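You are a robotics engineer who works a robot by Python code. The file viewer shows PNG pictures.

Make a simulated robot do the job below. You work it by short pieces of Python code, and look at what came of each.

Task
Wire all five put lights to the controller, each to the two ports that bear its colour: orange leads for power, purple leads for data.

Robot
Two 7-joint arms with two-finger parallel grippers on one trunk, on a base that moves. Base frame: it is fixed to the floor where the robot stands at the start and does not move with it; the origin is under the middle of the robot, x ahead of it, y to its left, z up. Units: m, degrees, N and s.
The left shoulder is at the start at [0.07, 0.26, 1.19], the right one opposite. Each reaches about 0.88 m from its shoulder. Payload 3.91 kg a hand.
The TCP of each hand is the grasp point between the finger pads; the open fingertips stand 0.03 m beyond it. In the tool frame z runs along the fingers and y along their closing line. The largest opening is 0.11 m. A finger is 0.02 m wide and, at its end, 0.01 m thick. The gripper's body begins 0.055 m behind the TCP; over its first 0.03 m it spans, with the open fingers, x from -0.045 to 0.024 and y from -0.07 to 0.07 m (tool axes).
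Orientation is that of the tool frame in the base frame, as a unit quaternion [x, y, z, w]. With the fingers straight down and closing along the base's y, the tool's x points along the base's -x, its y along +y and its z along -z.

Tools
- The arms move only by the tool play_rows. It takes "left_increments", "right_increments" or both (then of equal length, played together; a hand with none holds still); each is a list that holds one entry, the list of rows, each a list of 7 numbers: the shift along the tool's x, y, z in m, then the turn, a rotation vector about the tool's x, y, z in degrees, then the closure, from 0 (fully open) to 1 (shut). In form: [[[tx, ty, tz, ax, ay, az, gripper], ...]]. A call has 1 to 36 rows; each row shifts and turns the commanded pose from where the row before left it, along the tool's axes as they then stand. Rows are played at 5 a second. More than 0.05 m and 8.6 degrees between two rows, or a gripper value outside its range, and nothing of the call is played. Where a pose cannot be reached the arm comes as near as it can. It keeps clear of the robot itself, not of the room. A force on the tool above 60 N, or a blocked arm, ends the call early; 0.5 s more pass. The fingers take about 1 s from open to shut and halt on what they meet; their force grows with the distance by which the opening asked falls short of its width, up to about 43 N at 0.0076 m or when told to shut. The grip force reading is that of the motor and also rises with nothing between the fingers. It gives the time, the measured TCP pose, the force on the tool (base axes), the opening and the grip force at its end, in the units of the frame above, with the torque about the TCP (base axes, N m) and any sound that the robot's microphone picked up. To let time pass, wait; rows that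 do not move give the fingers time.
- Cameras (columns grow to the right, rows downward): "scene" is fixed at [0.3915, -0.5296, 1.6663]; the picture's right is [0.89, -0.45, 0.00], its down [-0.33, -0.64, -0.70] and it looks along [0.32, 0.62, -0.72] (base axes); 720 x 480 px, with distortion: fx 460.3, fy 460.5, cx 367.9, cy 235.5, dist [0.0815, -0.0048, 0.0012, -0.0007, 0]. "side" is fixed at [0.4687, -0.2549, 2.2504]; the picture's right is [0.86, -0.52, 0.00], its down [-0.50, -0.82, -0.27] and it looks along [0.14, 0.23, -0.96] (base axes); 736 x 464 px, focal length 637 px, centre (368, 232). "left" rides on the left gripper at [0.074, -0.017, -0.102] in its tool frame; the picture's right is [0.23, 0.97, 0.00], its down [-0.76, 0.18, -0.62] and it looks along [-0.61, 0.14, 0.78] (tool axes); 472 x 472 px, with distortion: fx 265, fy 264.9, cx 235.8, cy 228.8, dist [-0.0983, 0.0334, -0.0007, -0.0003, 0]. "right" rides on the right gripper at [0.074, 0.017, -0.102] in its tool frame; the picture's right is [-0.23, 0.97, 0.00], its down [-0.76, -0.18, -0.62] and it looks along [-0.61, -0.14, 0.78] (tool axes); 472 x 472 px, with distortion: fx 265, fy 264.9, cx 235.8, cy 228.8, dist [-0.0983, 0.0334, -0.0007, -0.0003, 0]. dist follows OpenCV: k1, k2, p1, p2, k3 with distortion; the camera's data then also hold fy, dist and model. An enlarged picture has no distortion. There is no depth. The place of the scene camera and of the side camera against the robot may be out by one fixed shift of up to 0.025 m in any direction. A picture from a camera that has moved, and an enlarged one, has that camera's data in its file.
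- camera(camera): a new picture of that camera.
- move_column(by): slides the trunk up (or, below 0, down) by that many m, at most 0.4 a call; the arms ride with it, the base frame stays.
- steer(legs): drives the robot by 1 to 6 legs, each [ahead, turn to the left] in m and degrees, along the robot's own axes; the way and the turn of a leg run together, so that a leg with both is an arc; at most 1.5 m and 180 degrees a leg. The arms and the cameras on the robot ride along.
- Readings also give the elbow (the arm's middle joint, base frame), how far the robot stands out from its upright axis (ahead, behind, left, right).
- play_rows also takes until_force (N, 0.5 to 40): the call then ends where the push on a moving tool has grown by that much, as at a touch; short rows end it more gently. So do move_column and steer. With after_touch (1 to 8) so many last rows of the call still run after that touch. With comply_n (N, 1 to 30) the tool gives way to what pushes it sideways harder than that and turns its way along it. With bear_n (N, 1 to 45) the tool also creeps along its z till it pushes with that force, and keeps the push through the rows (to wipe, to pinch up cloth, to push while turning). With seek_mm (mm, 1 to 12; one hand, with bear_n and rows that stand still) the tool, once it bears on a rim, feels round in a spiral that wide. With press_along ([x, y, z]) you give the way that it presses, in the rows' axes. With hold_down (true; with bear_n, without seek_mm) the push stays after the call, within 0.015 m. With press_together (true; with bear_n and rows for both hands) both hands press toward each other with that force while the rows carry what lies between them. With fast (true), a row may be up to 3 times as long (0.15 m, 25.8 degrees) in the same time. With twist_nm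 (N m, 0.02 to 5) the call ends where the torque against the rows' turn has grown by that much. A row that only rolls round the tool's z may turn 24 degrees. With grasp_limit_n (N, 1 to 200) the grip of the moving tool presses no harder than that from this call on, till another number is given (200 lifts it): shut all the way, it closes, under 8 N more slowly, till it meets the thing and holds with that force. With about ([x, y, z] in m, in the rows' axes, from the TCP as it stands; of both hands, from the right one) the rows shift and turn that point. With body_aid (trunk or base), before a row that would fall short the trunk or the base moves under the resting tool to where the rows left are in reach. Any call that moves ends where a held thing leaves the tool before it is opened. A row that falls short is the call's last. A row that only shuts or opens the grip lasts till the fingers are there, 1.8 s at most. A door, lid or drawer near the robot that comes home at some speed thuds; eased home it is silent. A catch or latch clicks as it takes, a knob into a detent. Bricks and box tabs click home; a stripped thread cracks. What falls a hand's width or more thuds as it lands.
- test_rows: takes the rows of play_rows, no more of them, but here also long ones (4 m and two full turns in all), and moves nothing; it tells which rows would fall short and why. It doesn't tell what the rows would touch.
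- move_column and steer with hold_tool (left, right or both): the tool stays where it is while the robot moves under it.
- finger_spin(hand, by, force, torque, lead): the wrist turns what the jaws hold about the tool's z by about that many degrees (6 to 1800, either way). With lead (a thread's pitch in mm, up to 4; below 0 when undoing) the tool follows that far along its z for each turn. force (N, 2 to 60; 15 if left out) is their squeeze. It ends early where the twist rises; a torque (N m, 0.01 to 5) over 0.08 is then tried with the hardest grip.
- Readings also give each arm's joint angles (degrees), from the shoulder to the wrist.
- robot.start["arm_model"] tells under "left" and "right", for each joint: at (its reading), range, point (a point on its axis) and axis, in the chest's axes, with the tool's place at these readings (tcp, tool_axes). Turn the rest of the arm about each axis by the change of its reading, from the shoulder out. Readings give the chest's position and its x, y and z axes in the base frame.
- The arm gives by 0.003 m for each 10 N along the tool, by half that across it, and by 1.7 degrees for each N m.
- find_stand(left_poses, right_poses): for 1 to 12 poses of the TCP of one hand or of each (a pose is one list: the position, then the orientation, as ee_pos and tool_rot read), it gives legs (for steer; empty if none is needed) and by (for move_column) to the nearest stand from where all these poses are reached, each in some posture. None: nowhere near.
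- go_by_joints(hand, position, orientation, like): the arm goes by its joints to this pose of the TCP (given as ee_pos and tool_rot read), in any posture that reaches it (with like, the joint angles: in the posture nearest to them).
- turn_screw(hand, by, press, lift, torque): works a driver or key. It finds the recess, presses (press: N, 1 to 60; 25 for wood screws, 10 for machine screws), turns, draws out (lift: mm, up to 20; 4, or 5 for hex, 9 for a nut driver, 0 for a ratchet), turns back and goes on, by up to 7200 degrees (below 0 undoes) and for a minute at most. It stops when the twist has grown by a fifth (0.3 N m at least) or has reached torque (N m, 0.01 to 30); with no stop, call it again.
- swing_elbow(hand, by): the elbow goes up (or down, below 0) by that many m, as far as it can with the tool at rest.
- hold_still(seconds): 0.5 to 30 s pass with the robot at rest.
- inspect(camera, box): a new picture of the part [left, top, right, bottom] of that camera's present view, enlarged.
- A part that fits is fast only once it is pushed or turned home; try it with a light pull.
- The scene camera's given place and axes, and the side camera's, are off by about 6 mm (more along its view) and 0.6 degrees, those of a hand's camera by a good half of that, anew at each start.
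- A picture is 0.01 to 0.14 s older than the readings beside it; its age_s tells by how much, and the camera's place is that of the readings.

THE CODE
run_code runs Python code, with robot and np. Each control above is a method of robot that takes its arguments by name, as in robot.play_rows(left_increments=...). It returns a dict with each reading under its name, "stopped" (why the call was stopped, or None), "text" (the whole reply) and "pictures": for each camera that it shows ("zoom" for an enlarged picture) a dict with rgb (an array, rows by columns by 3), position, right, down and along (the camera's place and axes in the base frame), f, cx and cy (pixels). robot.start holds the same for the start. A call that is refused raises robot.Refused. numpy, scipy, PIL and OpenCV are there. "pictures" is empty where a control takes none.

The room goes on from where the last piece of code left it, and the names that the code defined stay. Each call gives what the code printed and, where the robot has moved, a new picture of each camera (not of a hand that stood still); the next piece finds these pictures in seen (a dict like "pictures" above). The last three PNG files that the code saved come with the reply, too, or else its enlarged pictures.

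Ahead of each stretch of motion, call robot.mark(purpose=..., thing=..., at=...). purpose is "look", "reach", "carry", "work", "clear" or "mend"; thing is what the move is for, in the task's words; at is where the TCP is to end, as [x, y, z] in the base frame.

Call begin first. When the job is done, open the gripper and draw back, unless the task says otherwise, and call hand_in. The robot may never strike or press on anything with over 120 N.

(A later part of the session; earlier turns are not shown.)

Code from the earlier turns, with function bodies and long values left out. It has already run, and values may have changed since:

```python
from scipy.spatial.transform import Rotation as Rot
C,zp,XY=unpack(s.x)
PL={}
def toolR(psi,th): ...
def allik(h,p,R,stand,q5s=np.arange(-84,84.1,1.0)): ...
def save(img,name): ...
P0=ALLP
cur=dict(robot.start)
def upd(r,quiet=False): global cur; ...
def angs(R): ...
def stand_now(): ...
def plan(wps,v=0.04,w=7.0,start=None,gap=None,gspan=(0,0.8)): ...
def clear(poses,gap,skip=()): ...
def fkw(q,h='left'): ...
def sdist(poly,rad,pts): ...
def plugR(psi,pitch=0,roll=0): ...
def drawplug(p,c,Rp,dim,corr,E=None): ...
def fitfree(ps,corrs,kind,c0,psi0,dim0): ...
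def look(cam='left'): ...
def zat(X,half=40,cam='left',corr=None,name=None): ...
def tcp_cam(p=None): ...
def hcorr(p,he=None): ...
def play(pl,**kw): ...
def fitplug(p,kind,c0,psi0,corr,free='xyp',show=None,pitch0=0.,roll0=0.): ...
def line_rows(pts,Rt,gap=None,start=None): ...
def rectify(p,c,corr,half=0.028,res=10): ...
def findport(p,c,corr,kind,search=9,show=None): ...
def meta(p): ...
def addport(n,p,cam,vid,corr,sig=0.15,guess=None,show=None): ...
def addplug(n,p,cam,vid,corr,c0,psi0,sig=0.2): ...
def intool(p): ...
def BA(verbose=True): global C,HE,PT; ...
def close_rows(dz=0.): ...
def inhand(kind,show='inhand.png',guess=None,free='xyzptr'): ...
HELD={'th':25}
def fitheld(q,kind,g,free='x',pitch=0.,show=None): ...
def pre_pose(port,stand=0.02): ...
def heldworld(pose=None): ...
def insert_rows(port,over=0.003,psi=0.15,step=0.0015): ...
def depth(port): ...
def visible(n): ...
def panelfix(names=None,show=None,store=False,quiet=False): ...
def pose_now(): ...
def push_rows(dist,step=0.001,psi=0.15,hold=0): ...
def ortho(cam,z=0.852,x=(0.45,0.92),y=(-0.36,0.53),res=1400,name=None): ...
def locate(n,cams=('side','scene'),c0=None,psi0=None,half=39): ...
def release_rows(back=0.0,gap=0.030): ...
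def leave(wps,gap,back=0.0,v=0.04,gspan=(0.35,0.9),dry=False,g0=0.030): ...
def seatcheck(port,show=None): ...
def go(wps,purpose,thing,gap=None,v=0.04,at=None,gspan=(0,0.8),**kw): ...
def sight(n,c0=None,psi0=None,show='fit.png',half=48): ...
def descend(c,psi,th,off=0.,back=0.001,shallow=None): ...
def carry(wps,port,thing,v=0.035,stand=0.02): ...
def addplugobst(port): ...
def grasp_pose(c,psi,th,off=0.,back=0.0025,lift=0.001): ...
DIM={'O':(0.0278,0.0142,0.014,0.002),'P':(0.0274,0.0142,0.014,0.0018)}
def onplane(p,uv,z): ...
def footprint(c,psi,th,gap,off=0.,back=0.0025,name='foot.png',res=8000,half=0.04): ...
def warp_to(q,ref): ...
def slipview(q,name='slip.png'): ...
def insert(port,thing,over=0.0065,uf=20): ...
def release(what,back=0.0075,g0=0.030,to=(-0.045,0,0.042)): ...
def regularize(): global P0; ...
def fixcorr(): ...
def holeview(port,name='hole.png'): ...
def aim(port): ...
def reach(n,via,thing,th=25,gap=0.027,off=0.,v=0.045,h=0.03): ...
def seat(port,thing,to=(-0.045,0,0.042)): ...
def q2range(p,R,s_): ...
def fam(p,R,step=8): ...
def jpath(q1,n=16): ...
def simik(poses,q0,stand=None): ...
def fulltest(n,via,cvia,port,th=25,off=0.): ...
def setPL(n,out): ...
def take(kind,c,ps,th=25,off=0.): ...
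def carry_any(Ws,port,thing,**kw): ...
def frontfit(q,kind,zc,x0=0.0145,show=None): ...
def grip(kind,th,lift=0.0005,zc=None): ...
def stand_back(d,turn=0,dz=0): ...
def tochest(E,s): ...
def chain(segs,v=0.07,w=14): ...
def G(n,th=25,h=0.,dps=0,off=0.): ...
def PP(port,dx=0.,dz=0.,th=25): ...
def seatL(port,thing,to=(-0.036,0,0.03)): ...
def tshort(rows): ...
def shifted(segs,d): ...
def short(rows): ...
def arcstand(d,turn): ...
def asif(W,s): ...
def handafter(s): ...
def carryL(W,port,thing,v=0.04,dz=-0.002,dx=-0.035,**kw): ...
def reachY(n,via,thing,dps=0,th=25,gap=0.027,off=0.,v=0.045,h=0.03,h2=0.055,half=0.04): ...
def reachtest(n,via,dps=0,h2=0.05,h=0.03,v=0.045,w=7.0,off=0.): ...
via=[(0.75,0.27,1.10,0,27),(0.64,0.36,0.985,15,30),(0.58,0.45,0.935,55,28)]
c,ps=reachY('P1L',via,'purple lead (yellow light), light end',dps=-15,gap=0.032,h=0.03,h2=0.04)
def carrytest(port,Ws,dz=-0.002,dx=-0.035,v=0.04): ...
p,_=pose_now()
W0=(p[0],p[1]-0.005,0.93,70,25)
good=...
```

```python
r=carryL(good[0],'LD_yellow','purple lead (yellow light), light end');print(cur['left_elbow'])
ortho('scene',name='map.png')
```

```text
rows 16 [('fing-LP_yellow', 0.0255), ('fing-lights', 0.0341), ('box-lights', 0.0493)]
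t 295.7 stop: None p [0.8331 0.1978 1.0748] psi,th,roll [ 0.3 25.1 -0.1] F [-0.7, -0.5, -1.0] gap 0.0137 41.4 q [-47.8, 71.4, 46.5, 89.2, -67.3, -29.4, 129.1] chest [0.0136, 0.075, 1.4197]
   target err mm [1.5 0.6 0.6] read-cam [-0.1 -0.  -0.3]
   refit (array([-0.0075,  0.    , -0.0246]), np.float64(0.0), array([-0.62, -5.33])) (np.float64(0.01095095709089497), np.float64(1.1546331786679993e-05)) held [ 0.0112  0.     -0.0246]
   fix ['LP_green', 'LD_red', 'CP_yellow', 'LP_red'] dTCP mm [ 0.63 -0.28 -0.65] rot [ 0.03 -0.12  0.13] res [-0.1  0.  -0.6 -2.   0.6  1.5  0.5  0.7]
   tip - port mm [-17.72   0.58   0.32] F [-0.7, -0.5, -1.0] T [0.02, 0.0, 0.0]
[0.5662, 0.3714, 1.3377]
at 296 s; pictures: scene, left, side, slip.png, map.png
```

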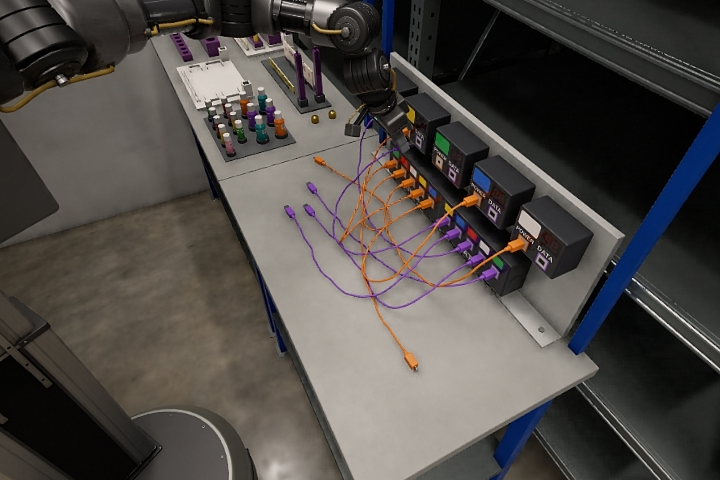

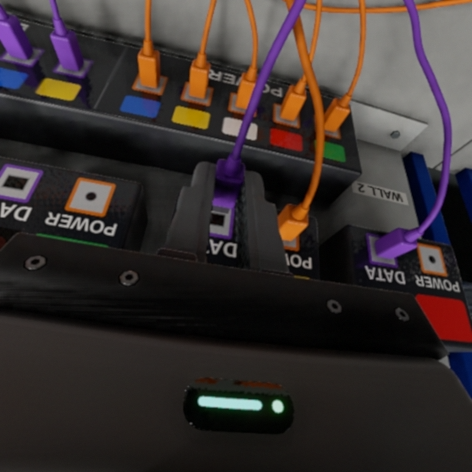

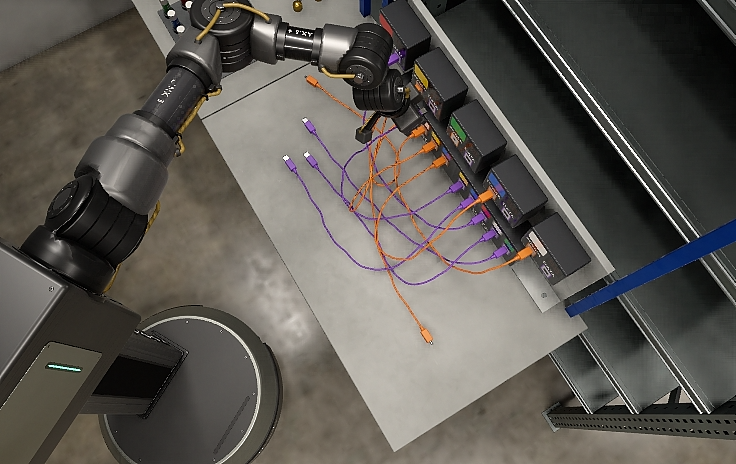

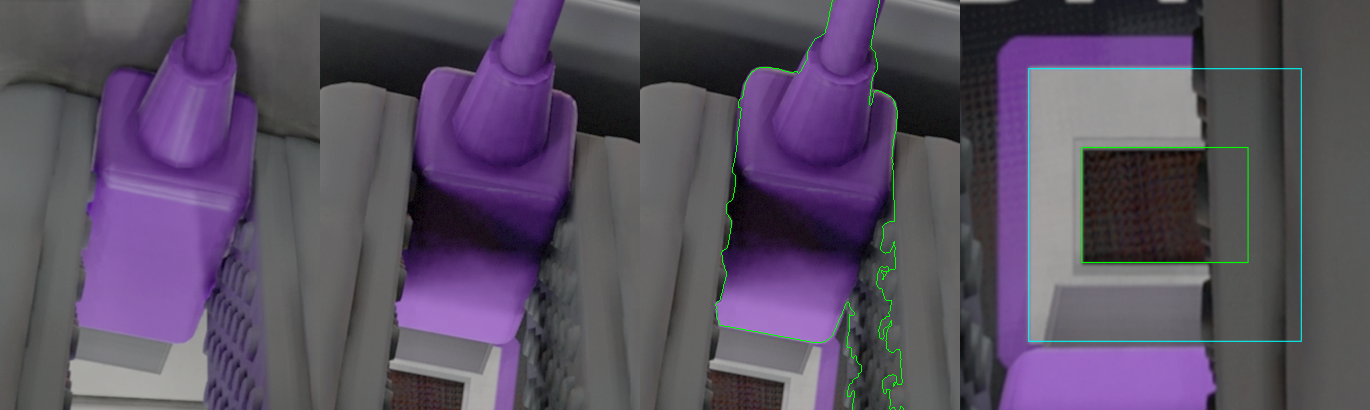

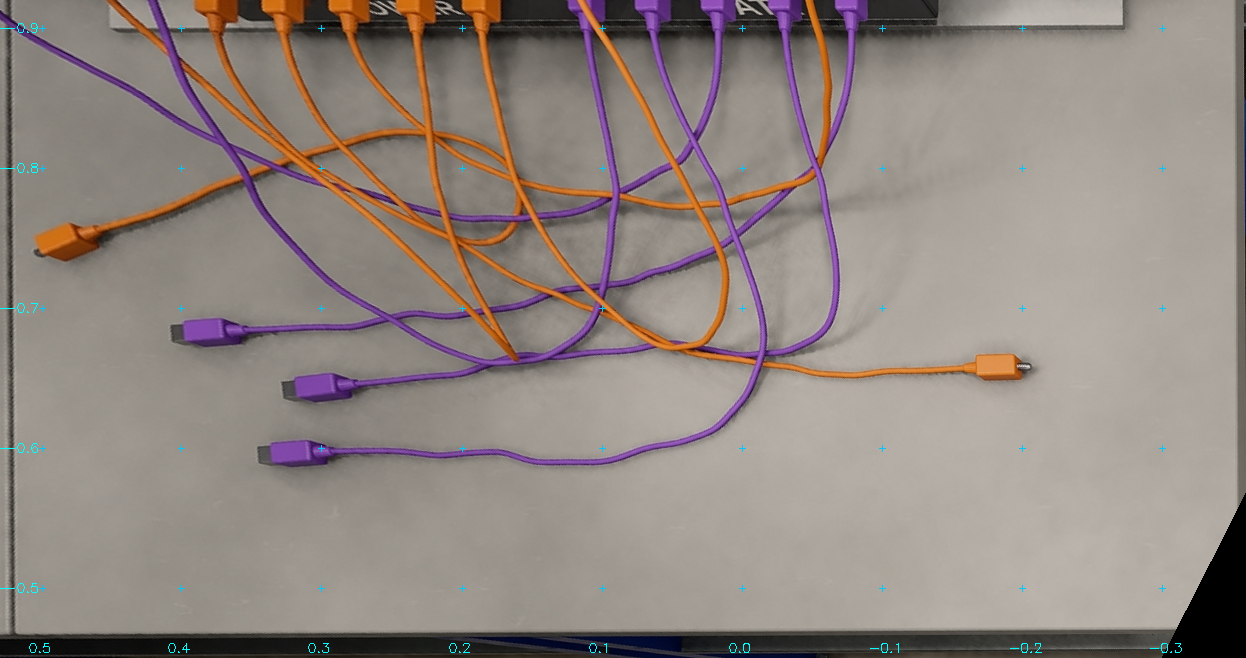

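```python
seatL('LD_yellow','purple lead (yellow light), light end')
ortho('side',name='map.png')
```

```text
t 299.1 stop: None p [0.8628 0.1978 1.076 ] psi,th,roll [-0.3 24.  -0.1] F [-12.3, -2.0, -2.9] gap 0.0137 41.0 q [-45.0, 76.1, 40.6, 80.0, -63.3, -23.2, 124.8] chest [0.0116, 0.075, 1.4195]
   | heard: snap
   target err mm [-6.9  0.4  2. ] read-cam [-0.1 -0.  -0. ]
   tip - port mm [10.52  0.16  0.66] F [-12.3, -2.0, -2.9] T [-0.09, 0.33, -0.05]
t 301.5 stop: None p [0.8258 0.1968 1.1053] psi,th,roll [-0.2 24.8 -0.1] F [0.2, 0.5, -0.1] gap 0.0267 0.0 q [-47.4, 70.3, 53.9, 92.5, -76.4, -30.4, 131.1] chest [0.014, 0.0747, 1.4193]
   target err mm [ 1.2 -0.9 -0.1] read-cam [ 0.1 -0.6 -0.3]
at 301 s; pictures: scene, left, side, slip.png, seat.png, map.png
```

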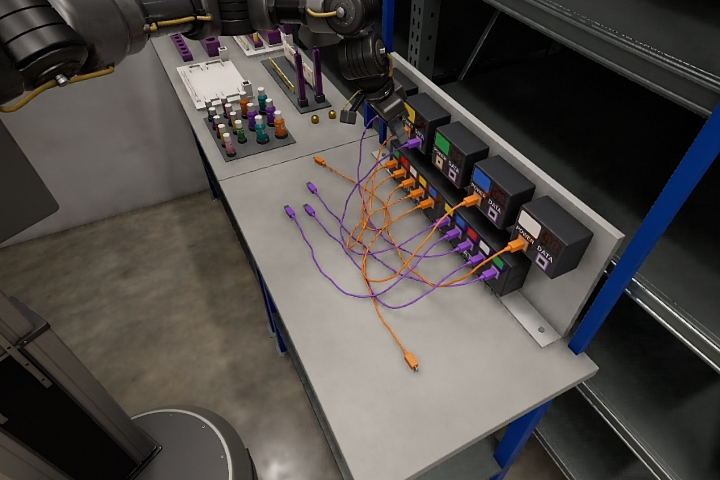

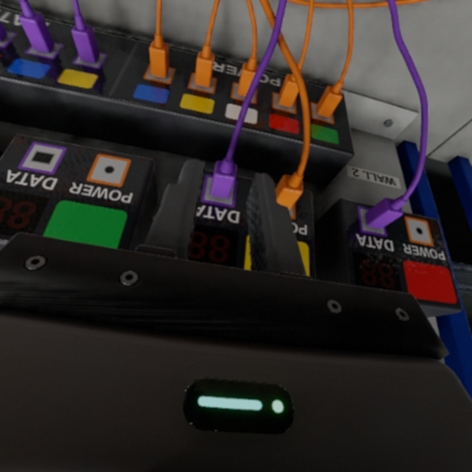

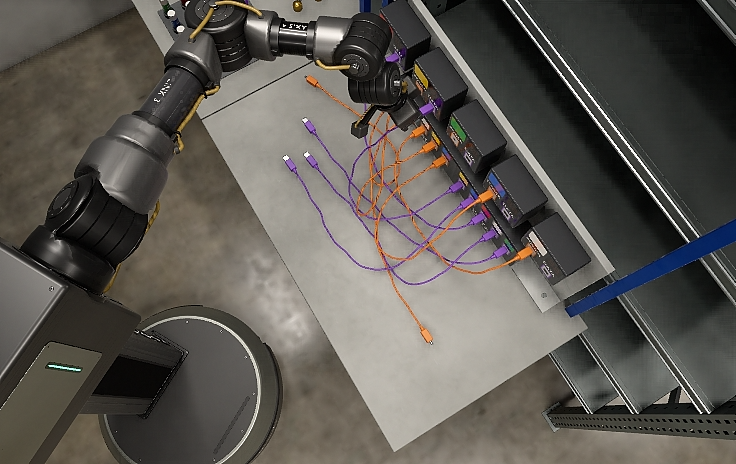

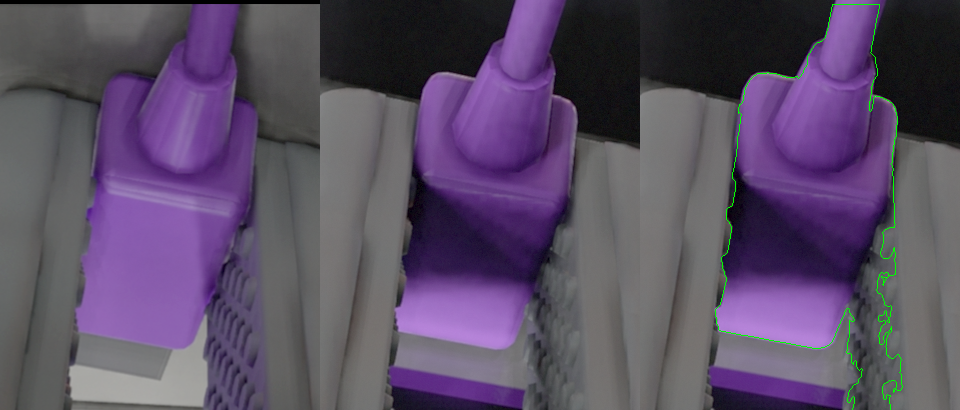

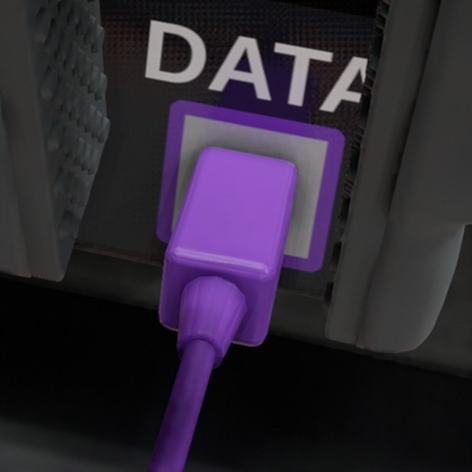

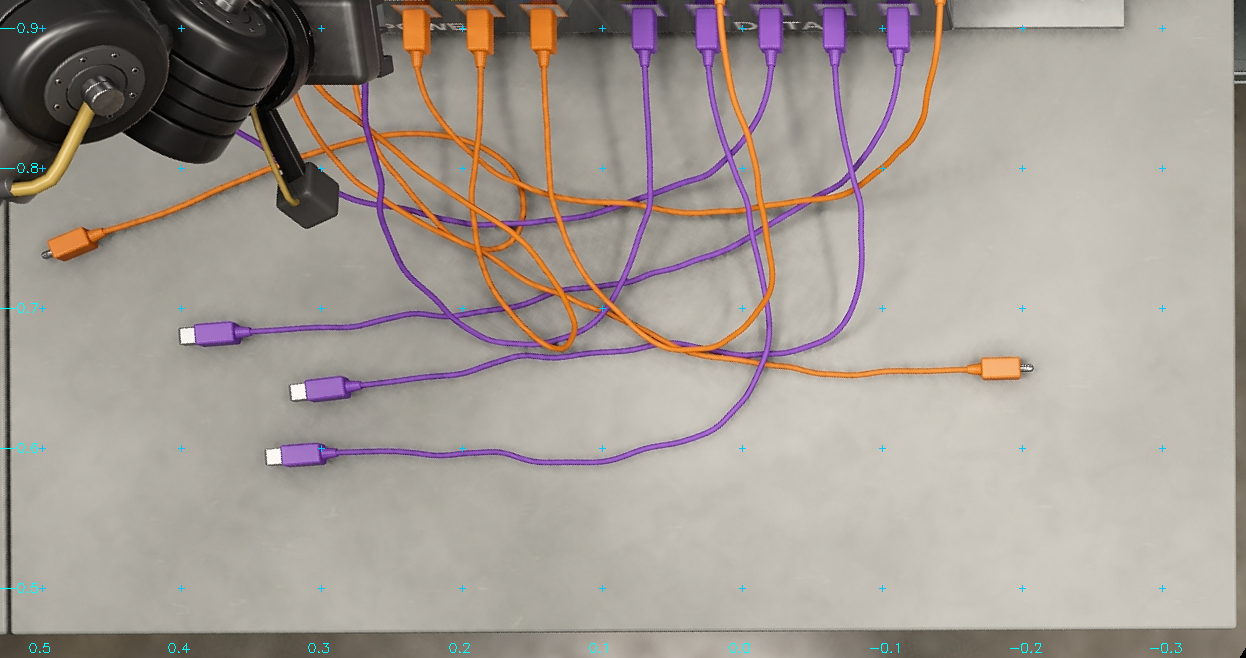

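```python
def flush(port,cam='left',show=None):
    """gap between the plug's front face and the port's face, from the plug's outline (y, z on the port's axis)"""
    k='O' if port[1]=='P' else 'P';L,W,H,r_=DIM[k];c0=P0[port]-[L/2,0,0]
    cr=fixcorr() if cam=='left' else C[cam];p=zat(c0,45 if cam=='left' else 39,cam,cr)
    if show is not None: show.append(drawplug(p,c0,plugR(0,0,0),DIM[k],cr))
    return p
look();panelfix();S=[]
flush('LD_yellow',show=S);flush('LP_yellow',show=S);flush('LD_red',show=S);save(np.hstack(S),'a.png')
S=[];look('side');look('scene');flush('LD_yellow','side',S);flush('LD_yellow','scene',S);save(np.hstack([s[:464,100:640] for s in S]),'b.png')
```

```text
fix ['LD_yellow', 'LP_green', 'LD_green', 'LD_red', 'LP_red', 'CP_yellow'] dTCP mm [-0.12 -0.06 -0.36] rot [-0.04 -0.09  0.03] res [ 0.5 -0.1  0.2  0.3 -0.4 -0.2 -0.1 -1.6  0.   0.5  0.5  1.8]
at 301 s; pictures: a.png, b.png
```

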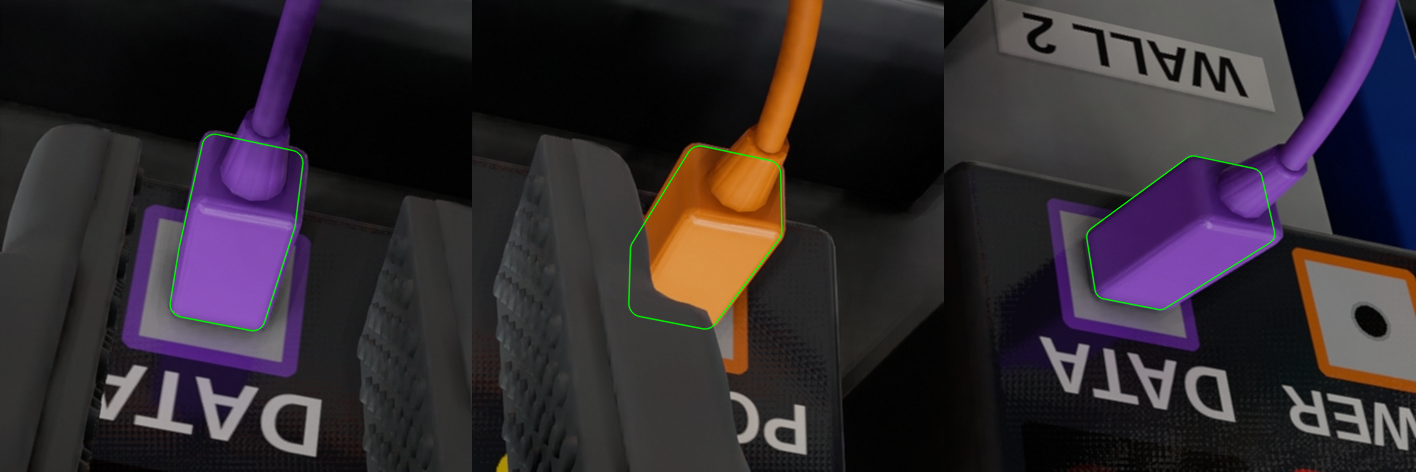

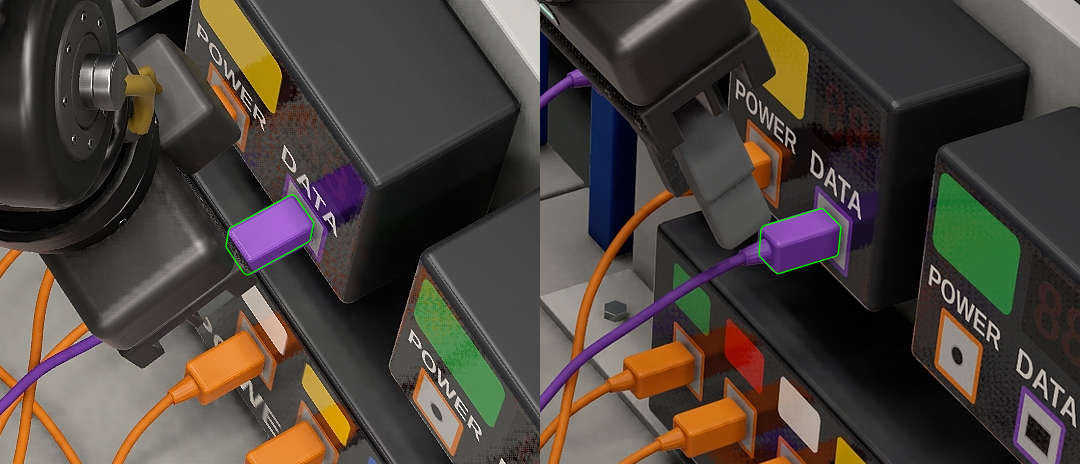

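```python
o=locate('P2L');setPL('P2L',o);print(PL['P2L'])
for via in ([(0.75,0.21,1.105,0,27),(0.64,0.26,1.02,15,30),(0.59,0.29,0.945,55,28)],[(0.75,0.21,1.105,0,30),(0.64,0.28,1.02,20,38),(0.595,0.30,0.945,60,32)],[(0.75,0.21,1.105,0,25),(0.63,0.26,1.0,0,25),(0.59,0.29,0.935,40,25)]):
    for dps in (-10,-17): print(via[1:],dps,reachtest('P2L',via,dps,h2=0.04))
```

```text
P2L side [0.5951 0.3115 0.857 ] 94.6 0.11
   P2L scene [0.5951 0.3114 0.857 ] 94.9 0.1
(array([0.5951, 0.3114, 0.857 ]), 94.731377037031)
[(0.64, 0.26, 1.02, 15, 30), (0.59, 0.29, 0.945, 55, 28)] -10 (16, 'row 7, 8, 9, 10, 11, 12, 13, 14, 15 (row 7: joint 5, 7 at its end ; short by 0.01 m and 4.0 degrees')
[(0.64, 0.26, 1.02, 15, 30), (0.59, 0.29, 0.945, 55, 28)] -17 (15, 'row 7, 8, 9, 10, 11, 12, 13, 14 (row 7: joint 5, 7 at its end ; short by 0.01 m and 4.0 degrees')
[(0.64, 0.28, 1.02, 20, 38), (0.595, 0.3, 0.945, 60, 32)] -10 (16, 'row 7, 8, 9, 10, 11, 12, 13, 14, 15 (row 7: joint 5, 7 at its end ; short by 0.011 m and 4.0 degrees')
[(0.64, 0.28, 1.02, 20, 38), (0.595, 0.3, 0.945, 60, 32)] -17 (15, 'row 7, 8, 9, 10, 11, 12, 13, 14 (row 7: joint 5, 7 at its end ; short by 0.011 m and 4.0 degrees')
[(0.63, 0.26, 1.0, 0, 25), (0.59, 0.29, 0.935, 40, 25)] -10 (18, 'row 11, 12, 13, 14, 15, 16, 17 (row 11: joint 5, 7 at its end ; short by 0.003 m and 4.0 degrees')
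[(0.63, 0.26, 1.0, 0, 25), (0.59, 0.29, 0.935, 40, 25)] -17 (17, 'row 11, 12, 13, 14, 15, 16 (row 11: joint 5, 7 at its end ; short by 0.003 m and 4.0 degrees')
at 301 s; pictures: scene, side, 1190_zoom.png, 1192_zoom.png
```

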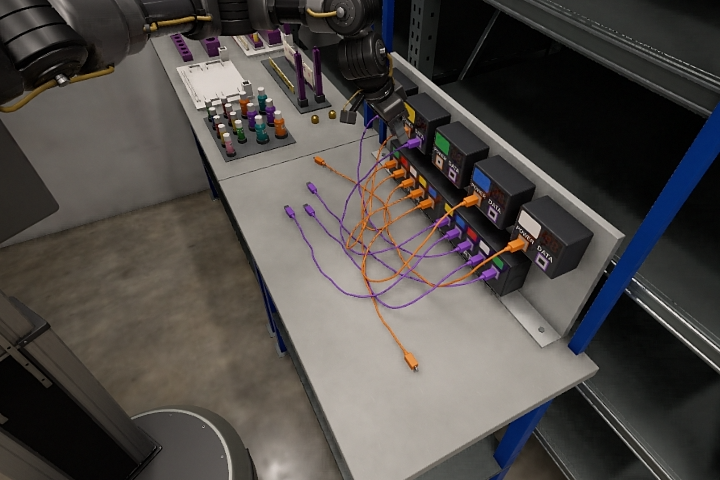

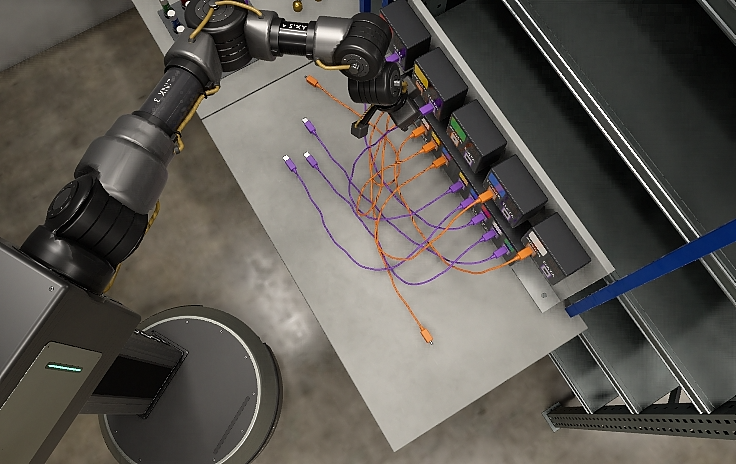

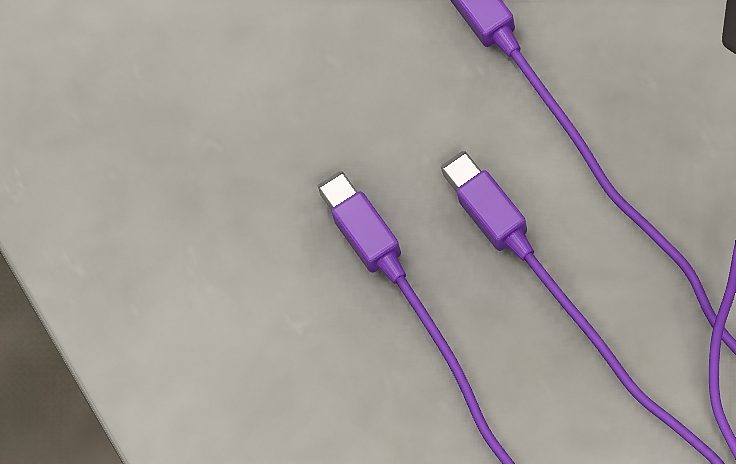

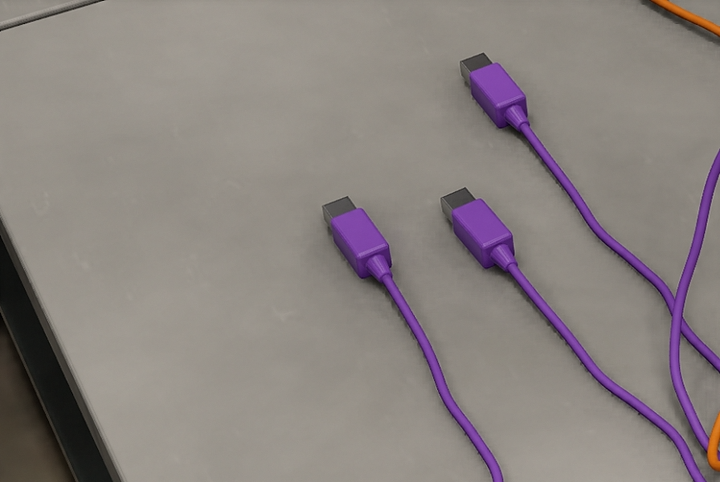

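```python
def jp(q0,q1,n=20): return [fkw(np.array(q0)+(np.array(q1)-np.array(q0))*t)[:2] for t in np.linspace(0,1,n)]
def jsurvey(w,q0,step=7,zmin=1.0):
    pT,RT=np.array(w[:3]),toolR(w[3],w[4]);o=allik('left',pT,RT,stand_now());o=o[(o[:,10]>zmin)&(o[:,7]>8)&(o[:,10]<1.35)]
    for s in o[::step]:
        P=jp(q0,s[:7]);cl=clear(P[1:],0.027);zs=[p[2] for p,_ in P];u=(pT-P[0][0])/np.linalg.norm(pT-P[0][0]);dev=max(np.linalg.norm(np.cross(p-P[0][0],u)) for p,_ in P)
        print(s[:8].round(0),s[8:11].round(2),'dq',np.abs(s[:7]-q0).max().round(0),'minz',round(min(zs),3),'maxx',round(max(p[0] for p,_ in P),3),'dev',round(dev,3),cl[:2])
q0=np.array(cur['left_joint angles']);jsurvey(G('P2L',25,0.05,-8),q0)
```

```text
[ -44.   73.    2.  105.  -75.  -34. -111.    9.] [0.56 0.37 1.32] dq 243.0 minz 0.932 maxx 0.824 dev 0.035 [('fing-LD_yellow', 0.0187), ('fing-LP_yellow', 0.0262)]
[ -42.   79.   -7.  106.  -68.  -31. -109.   16.] [0.58 0.35 1.34] dq 240.0 minz 0.932 maxx 0.824 dev 0.047 [('fing-LD_yellow', 0.0166), ('fing-LP_yellow', 0.0281)]
[ 70.  27. 137. 108.  33. -21. -67.  10.] [ 0.59 -0.03  1.28] dq 198.0 minz 0.931 maxx 0.93 dev 0.498 [('fing-lights', 0.0133), ('fing-table', 0.0498)]
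[ 66.  23. 132. 108.  40. -22. -64.  15.] [ 0.57 -0.04  1.26] dq 195.0 minz 0.931 maxx 0.932 dev 0.473 [('fing-lights', 0.0117), ('fing-table', 0.0498)]
[ 61.  19. 127. 108.  47. -24. -61.  20.] [ 0.55 -0.04  1.23] dq 192.0 minz 0.931 maxx 0.935 dev 0.449 [('fing-lights', 0.0086), ('fing-table', 0.0498)]
[ 56.  16. 121. 107.  54. -26. -58.  26.] [ 0.53 -0.04  1.21] dq 189.0 minz 0.931 maxx 0.938 dev 0.425 [('fing-lights', 0.0061), ('fing-board', 0.0475)]
[ 51.  13. 116. 106.  61. -28. -55.  23.] [ 0.51 -0.04  1.18] dq 186.0 minz 0.931 maxx 0.941 dev 0.401 [('fing-lights', 0.0049), ('fing-board', 0.0443)]
[ 46.  11. 110. 106.  68. -31. -52.  16.] [ 0.49 -0.03  1.16] dq 184.0 minz 0.931 maxx 0.944 dev 0.377 [('fing-lights', 0.0056), ('fing-board', 0.0423)]
[ 41.   9. 103. 105.  75. -34. -50.   9.] [ 0.47 -0.02  1.14] dq 181.0 minz 0.931 maxx 0.946 dev 0.355 [('fing-lights', 0.0064), ('fing-board', 0.0414)]
[ -17.    7.   63.  109.  -26. -107.  110.    8.] [0.29 0.26 1.06] dq 76.0 minz 0.932 maxx 0.838 dev 0.087 [('fing-LP_yellow', 0.0), ('fing-LD_yellow', 0.0117)]
[ -19.    7.   60.  109.  -19. -106.  107.    9.] [0.29 0.27 1.06] dq 76.0 minz 0.932 maxx 0.839 dev 0.086 [('fing-LP_yellow', 0.0), ('fing-LD_yellow', 0.0097)]
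[ -21.    8.   57.  109.  -12. -106.  104.    9.] [0.29 0.28 1.07] dq 76.0 minz 0.932 maxx 0.841 dev 0.086 [('fing-LP_yellow', 0.0), ('fing-LD_yellow', 0.0076)]
[ -22.   10.   53.  109.   -5. -106.  101.    9.] [0.29 0.29 1.07] dq 75.0 minz 0.932 maxx 0.842 dev 0.085 [('fing-LP_yellow', 0.0), ('fing-LD_yellow', 0.0059)]
[ -24.   11.   50.  109.    2. -106.   98.    9.] [0.29 0.3  1.08] dq 78.0 minz 0.932 maxx 0.844 dev 0.085 [('fing-LP_yellow', 0.0), ('fing-LD_yellow', 0.0049)]
[ -26.   12.   47.  109.    9. -106.   95.    9.] [0.3  0.31 1.08] dq 85.0 minz 0.932 maxx 0.846 dev 0.086 [('fing-LP_yellow', 0.0), ('fing-LD_yellow', 0.0045)]
[ -27.   14.   43.  109.   16. -106.   92.    9.] [0.3  0.32 1.09] dq 92.0 minz 0.932 maxx 0.849 dev 0.086 [('fing-LP_yellow', 0.0), ('fing-LD_yellow', 0.0039)]
[ -29.   16.   40.  109.   23. -106.   89.    9.] [0.31 0.33 1.09] dq 99.0 minz 0.932 maxx 0.851 dev 0.086 [('fing-LP_yellow', 0.0), ('fing-lights', 0.003)]
[ -30.   18.   37.  109.   30. -107.   86.    8.] [0.31 0.34 1.1 ] dq 106.0 minz 0.932 maxx 0.854 dev 0.087 [('fing-lights', 0.0), ('fing-LP_yellow', 0.0)]
at 301 s; pictures: none, as the robot has not moved
```

```python
go([(0.76,0.215,1.105,0,25),(0.665,0.27,1.05,5,25)],'reach','purple lead (blue light), light end',gap=0.03,at=G('P2L',25,0,-8)[:3],v=0.045)
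q0=np.array(cur['left_joint angles']);w=G('P2L',25,0.04,-8)
pT,RT=np.array(w[:3]),toolR(w[3],w[4]);o=allik('left',pT,RT,stand_now());o=o[(o[:,5]<-90)&(o[:,6]>60)&(o[:,7]>6)]
for s in o[::8]:
    P=jp(q0,s[:7]);print(s[:8].round(0),s[8:11].round(2),'maxx',round(max(p[0] for p,_ in P),3),'minz',round(min(p[2] for p,_ in P),3),clear(P[1:],0.03)[:2])
s=o[np.argmin(np.abs(o[:,4]+25))];print(s[:7]);
for p,R in jp(q0,s[:7],10): print(p.round(3),np.round(angs(R),0))
```

```text
clear [('fing-LD_yellow', 0.0337), ('fing-LP_yellow', 0.0354)]
t 303.3 stop: None p [0.6642 0.2701 1.0503] psi,th,roll [ 5.1 25.   0.3] F [0.3, 0.1, 0.6] gap 0.0296 0.0 q [-60.4, 46.2, 60.3, 121.6, -78.5, -41.6, 141.1] chest [0.0142, 0.0746, 1.4191]
   target err mm [-0.8  0.1  0.3] read-cam [-1.   0.2  0.9]
[  -5.    5.   80.  104.  -63. -109.  128.    6.] [0.32 0.2  1.05] maxx 0.717 minz 0.922 [('fing-table', 0.0399), ('fing-LD_red', 0.0951)]
[  -8.    5.   76.  105.  -55. -108.  125.    7.] [0.31 0.21 1.05] maxx 0.716 minz 0.922 [('fing-table', 0.0399), ('fing-LD_red', 0.096)]
[ -11.    5.   72.  106.  -47. -107.  122.    8.] [0.3  0.23 1.05] maxx 0.716 minz 0.922 [('fing-table', 0.0399), ('fing-LD_red', 0.0965)]
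[ -14.    6.   68.  107.  -39. -106.  118.    9.] [0.3  0.24 1.05] maxx 0.716 minz 0.922 [('fing-table', 0.0399), ('fing-LD_red', 0.0968)]
[ -16.    6.   64.  107.  -31. -105.  114.   10.] [0.29 0.25 1.06] maxx 0.716 minz 0.922 [('fing-table', 0.0399), ('fing-LD_red', 0.0969)]
[ -18.    7.   61.  107.  -23. -105.  111.   10.] [0.29 0.27 1.06] maxx 0.717 minz 0.922 [('fing-table', 0.0399), ('fing-LD_red', 0.0968)]
[ -20.    8.   57.  108.  -15. -104.  107.   11.] [0.29 0.28 1.07] maxx 0.718 minz 0.922 [('fing-table', 0.0399), ('fing-LD_red', 0.0962)]
[ -22.    9.   53.  108.   -7. -104.  103.   11.] [0.29 0.29 1.07] maxx 0.72 minz 0.922 [('fing-table', 0.0399), ('fing-LD_red', 0.0949)]
[ -24.   11.   50.  108.    1. -104.  100.   11.] [0.29 0.3  1.08] maxx 0.722 minz 0.922 [('fing-table', 0.0399), ('fing-LD_red', 0.0934)]
[ -26.   12.   46.  108.    9. -104.   96.   11.] [0.29 0.31 1.08] maxx 0.725 minz 0.922 [('fing-table', 0.0399), ('fing-LP_yellow', 0.0914)]
[ -27.   14.   43.  108.   17. -104.   92.   11.] [0.3  0.32 1.09] maxx 0.728 minz 0.922 [('fing-table', 0.0399), ('fing-LP_yellow', 0.0879)]
[ -28.   16.   39.  107.   25. -105.   88.   10.] [0.31 0.33 1.09] maxx 0.731 minz 0.922 [('fing-table', 0.0399), ('fing-LP_yellow', 0.0841)]
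[ -30.   18.   35.  107.   33. -105.   85.   10.] [0.32 0.34 1.1 ] maxx 0.735 minz 0.922 [('fing-table', 0.0399), ('fing-LP_yellow', 0.0801)]
[ -31.   20.   32.  106.   41. -106.   81.    9.] [0.32 0.35 1.1 ] maxx 0.739 minz 0.922 [('fing-table', 0.0399), ('fing-LP_yellow', 0.0756)]
[ -31.   23.   28.  106.   49. -107.   78.    8.] [0.34 0.36 1.11] maxx 0.743 minz 0.922 [('fing-table', 0.0399), ('fing-LP_yellow', 0.0708)]
[ -32.   25.   24.  105.   57. -108.   74.    7.] [0.35 0.36 1.12] maxx 0.747 minz 0.922 [('fing-table', 0.0399), ('fing-LP_yellow', 0.066)]
[ -17.6438    6.9828   61.5104  107.2959  -25.     -104.8257  111.5351]
[0.663 0.271 1.051] [ 5. 25.  0.]
[0.688 0.275 1.054] [12. 32. -4.]
[0.706 0.285 1.055] [20. 38. -8.]
[0.716 0.299 1.052] [ 28.  41. -11.]
[0.716 0.315 1.043] [ 38.  42. -13.]
[0.707 0.328 1.028] [ 48.  42. -15.]
[0.689 0.335 1.006] [ 59.  39. -14.]
[0.663 0.334 0.979] [ 69.  35. -12.]
[0.631 0.321 0.95 ] [79. 30. -7.]
[0.594 0.296 0.922] [87. 25. -0.]
at 303 s; pictures: scene, left, side
```

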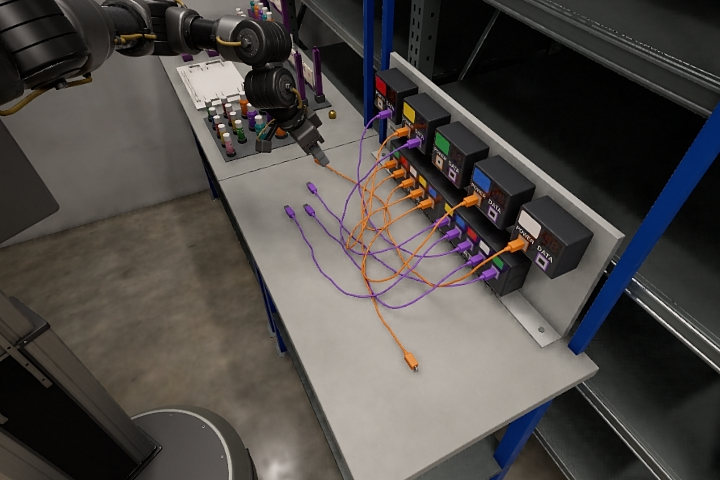

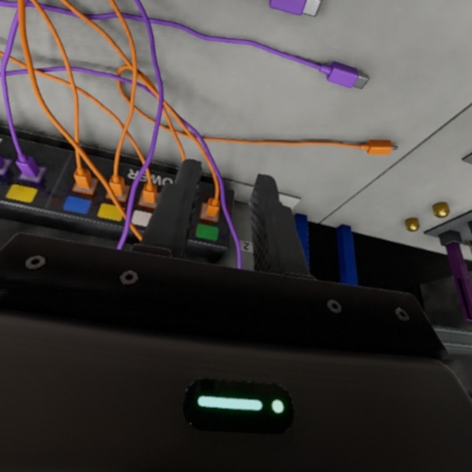

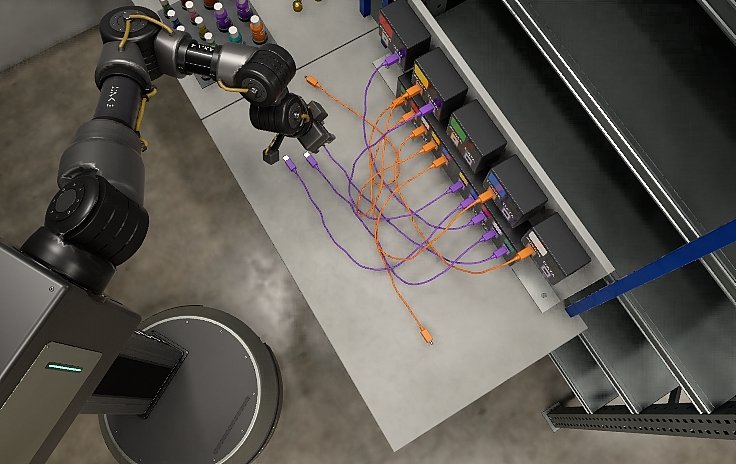

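```python
def gojoints(w,like,purpose,thing,at=None):
    pT,RT=np.array(w[:3]),toolR(w[3],w[4]);robot.mark(purpose=purpose,thing=thing,at=[float(x) for x in (pT if at is None else at)])
    r=robot.go_by_joints(hand='left',position=[float(x) for x in pT],orientation=[float(x) for x in Rot.from_matrix(RT).as_quat()],like=[float(x) for x in like]);look();upd(r);return r
r=gojoints(w,s[:7],'reach','purple lead (blue light), light end',at=G('P2L',25,0,-8)[:3]);print(r['text'][:300])
s1,s2=sight('P2L',show=None);c=s1[0];ps=(s1[1][0]+s2[1][0])/2-8;footprint(c,ps,25,0.03,half=0.05,res=6400)
```

```text
t 306.2 stop: None p [0.5963 0.2963 0.921 ] psi,th,roll [86.7 24.9 -0. ] F [-0.3, -0.4, -0.3] gap 0.0296 0.0 q [-17.8, 7.0, 61.4, 107.3, -23.9, -104.7, 110.9] chest [0.0138, 0.0747, 1.4191]
clock: 306.2
left_ee_pos: [0.596, 0.2958, 0.9217]
left_tool_rot: [-0.671, 0.71, 0.147, 0.157]
left_force: [-0.3, -0.4, -0.3]
left_torque: [0.01, 0.05, -0.03]
left_finger_gap: 0.0296
left_finger_force: 0.0
left_joint angles: [-17.8, 7.0, 61.4, 107.3, -23.9, -104.7, 110.9]
left_elbow: [0.2871, 0.2638,
   sight P2L [0.5962 0.3111 0.857 ] 94.8 0.2 | free z [0.5963 0.3049 0.8624] 94.0 0.06
at 306 s; pictures: scene, left, side, foot.png
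```

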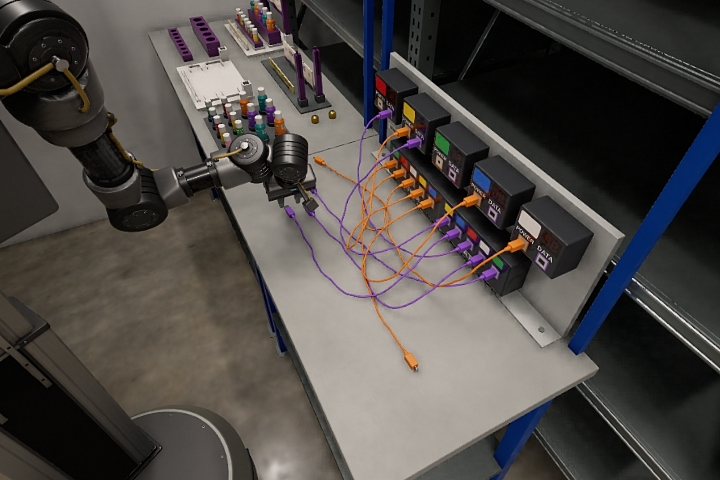

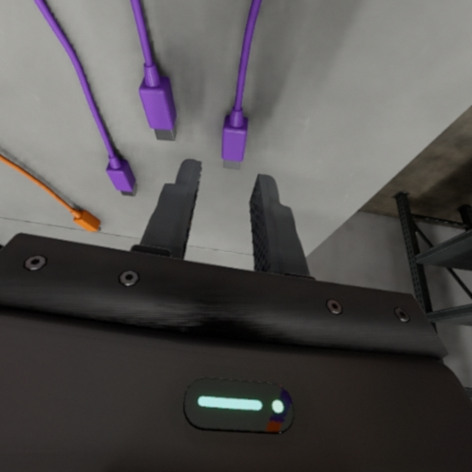

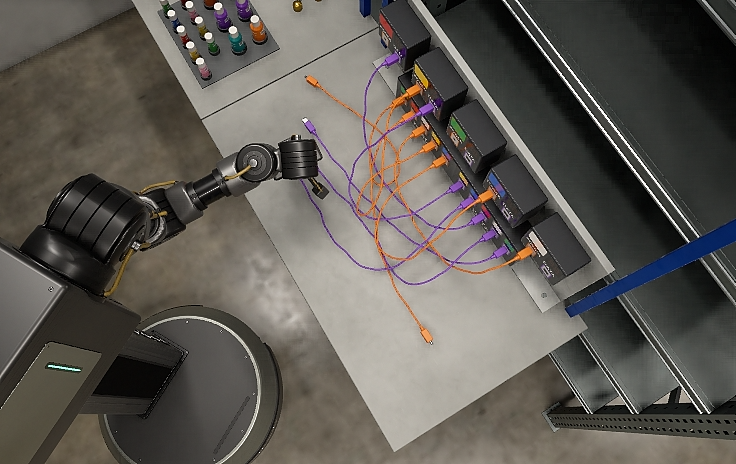

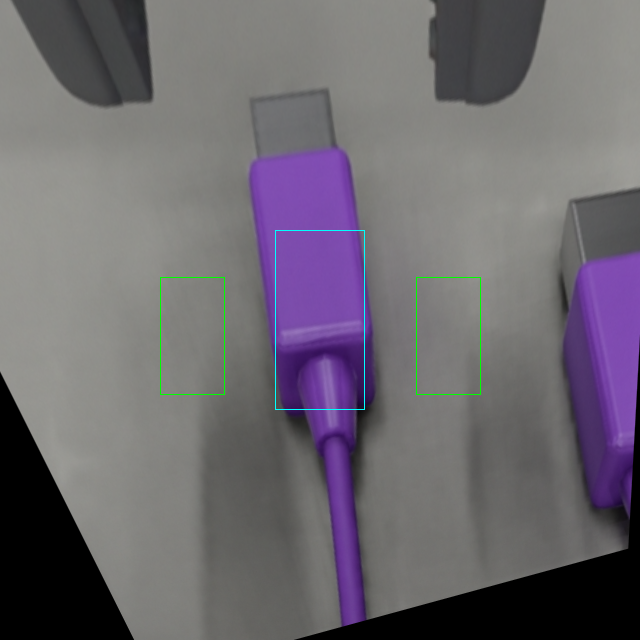

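```python
take('P',c,ps)
p,_=pose_now();W0=(p[0],p[1]-0.005,0.925,80,25)
good=carrytest('LD_blue',[[W0,(0.60,0.17,0.96,45,25),(0.61,-0.02,0.99,10,25),(0.70,-0.09,1.05,0,25)],
 [W0,(0.60,0.2,0.95,30,25),(0.61,0.0,0.97,0,25),(0.70,-0.09,1.04,0,25)],
 [W0,(0.61,0.15,0.96,60,25),(0.62,-0.04,0.99,25,25),(0.71,-0.09,1.05,5,25)]],v=0.042)
```

```text
t 309.6 stop: stopped in row 14 (left hand): the force on the tool changed by as much as was asked; the commanded pose now lies on the row's line, as far along as the tool got p [0.5941 0.2986 0.8821] psi,th,roll [86.3 25.1 -0.1] F [0.3, 0.6, 1.3] gap 0.0296 0.0 q [-21.0, 8.6, 56.0, 100.7, -23.0, -97.5, 116.0] chest [0.0135, 0.0747, 1.419]
   target err mm [-1.3  1.1  4.4] read-cam [-0.2 -0.2  0.7]
   height over plan mm 0.7
t 310.7 stop: None p [0.5941 0.2984 0.8822] psi,th,roll [86.3 25.1 -0.1] F [0.1, -0.5, -0.4] gap 0.0138 42.8 q [-21.0, 8.6, 55.9, 100.7, -22.9, -97.5, 116.1] chest [0.0136, 0.0746, 1.4191]
   in hand [ 0.0127  0.     -0.0246] [0.08 0.22] front 0.0124 0.0 gap 0.0138
18 4 4 OK
21 4 4 OK
17 4 4 OK
at 311 s; pictures: scene, left, side, inhand.png
```

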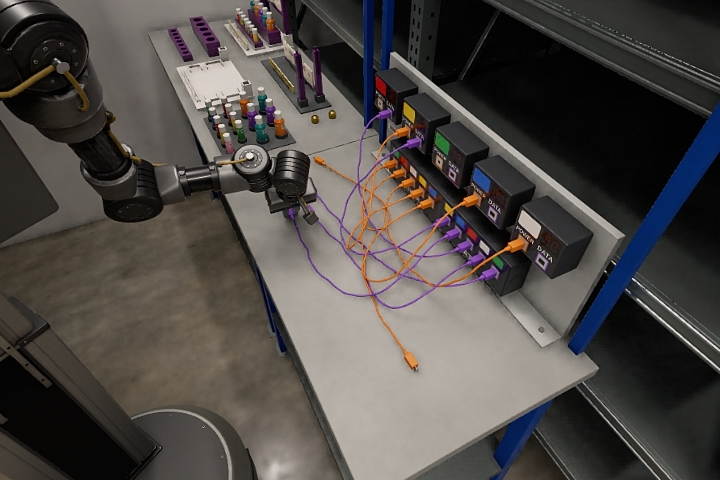

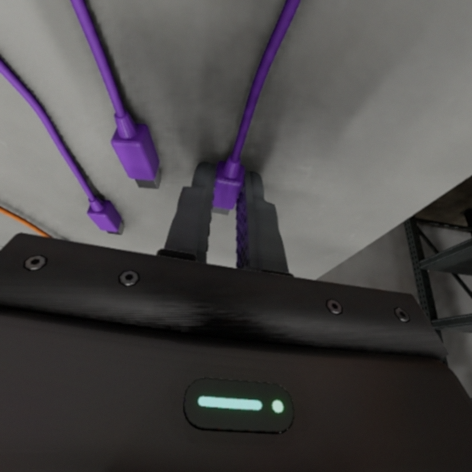

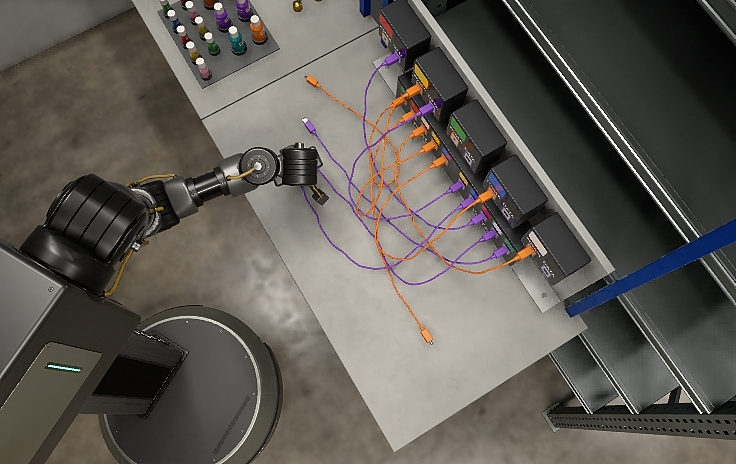

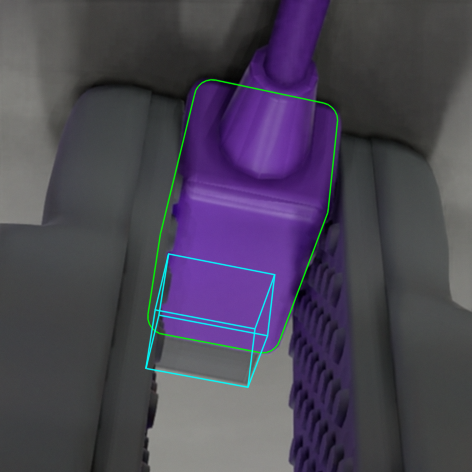

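```python
r=carryL(good[0],'LD_blue','purple lead (blue light), light end',v=0.042);print(cur['left_elbow'])
ortho('scene',name='map.png')
```

```text
rows 18 [('fing-LP_blue', 0.0254), ('fing-lights', 0.0349), ('box-lights', 0.05)]
t 314.8 stop: None p [ 0.8327 -0.0729  1.072 ] psi,th,roll [ 0.1 25.2  0. ] F [0.4, 1.2, -1.0] gap 0.0138 43.2 q [27.4, 25.8, 32.2, 82.1, -39.3, -96.9, 59.6] chest [0.0136, 0.0746, 1.419]
   target err mm [ 1.9  0.7 -2.2] read-cam [-0.4 -0.1  0.2]
   refit (array([ 0.0128,  0.    , -0.0246]), np.float64(0.0), array([0.03, 0.03])) (np.float64(0.012517430960176983), np.float64(1.987963811346363e-05)) held [ 0.0127  0.     -0.0246]
   fix ['LP_white', 'LD_green', 'CD_white', 'CD_green', 'CD_red'] dTCP mm [-0.75 -0.08 -0.16] rot [ 0.1  -0.14  0.01] res [-0.4 -0.3  0.1 -0.3  0.2  0.6  0.6  0.8  0.2  0.2]
   tip - port mm [-18.23   0.79  -2.28] F [0.4, 1.2, -1.0] T [-0.01, 0.01, 0.01]
[0.5188, 0.0773, 1.1362]
at 315 s; pictures: scene, left, side, slip.png, map.png
```

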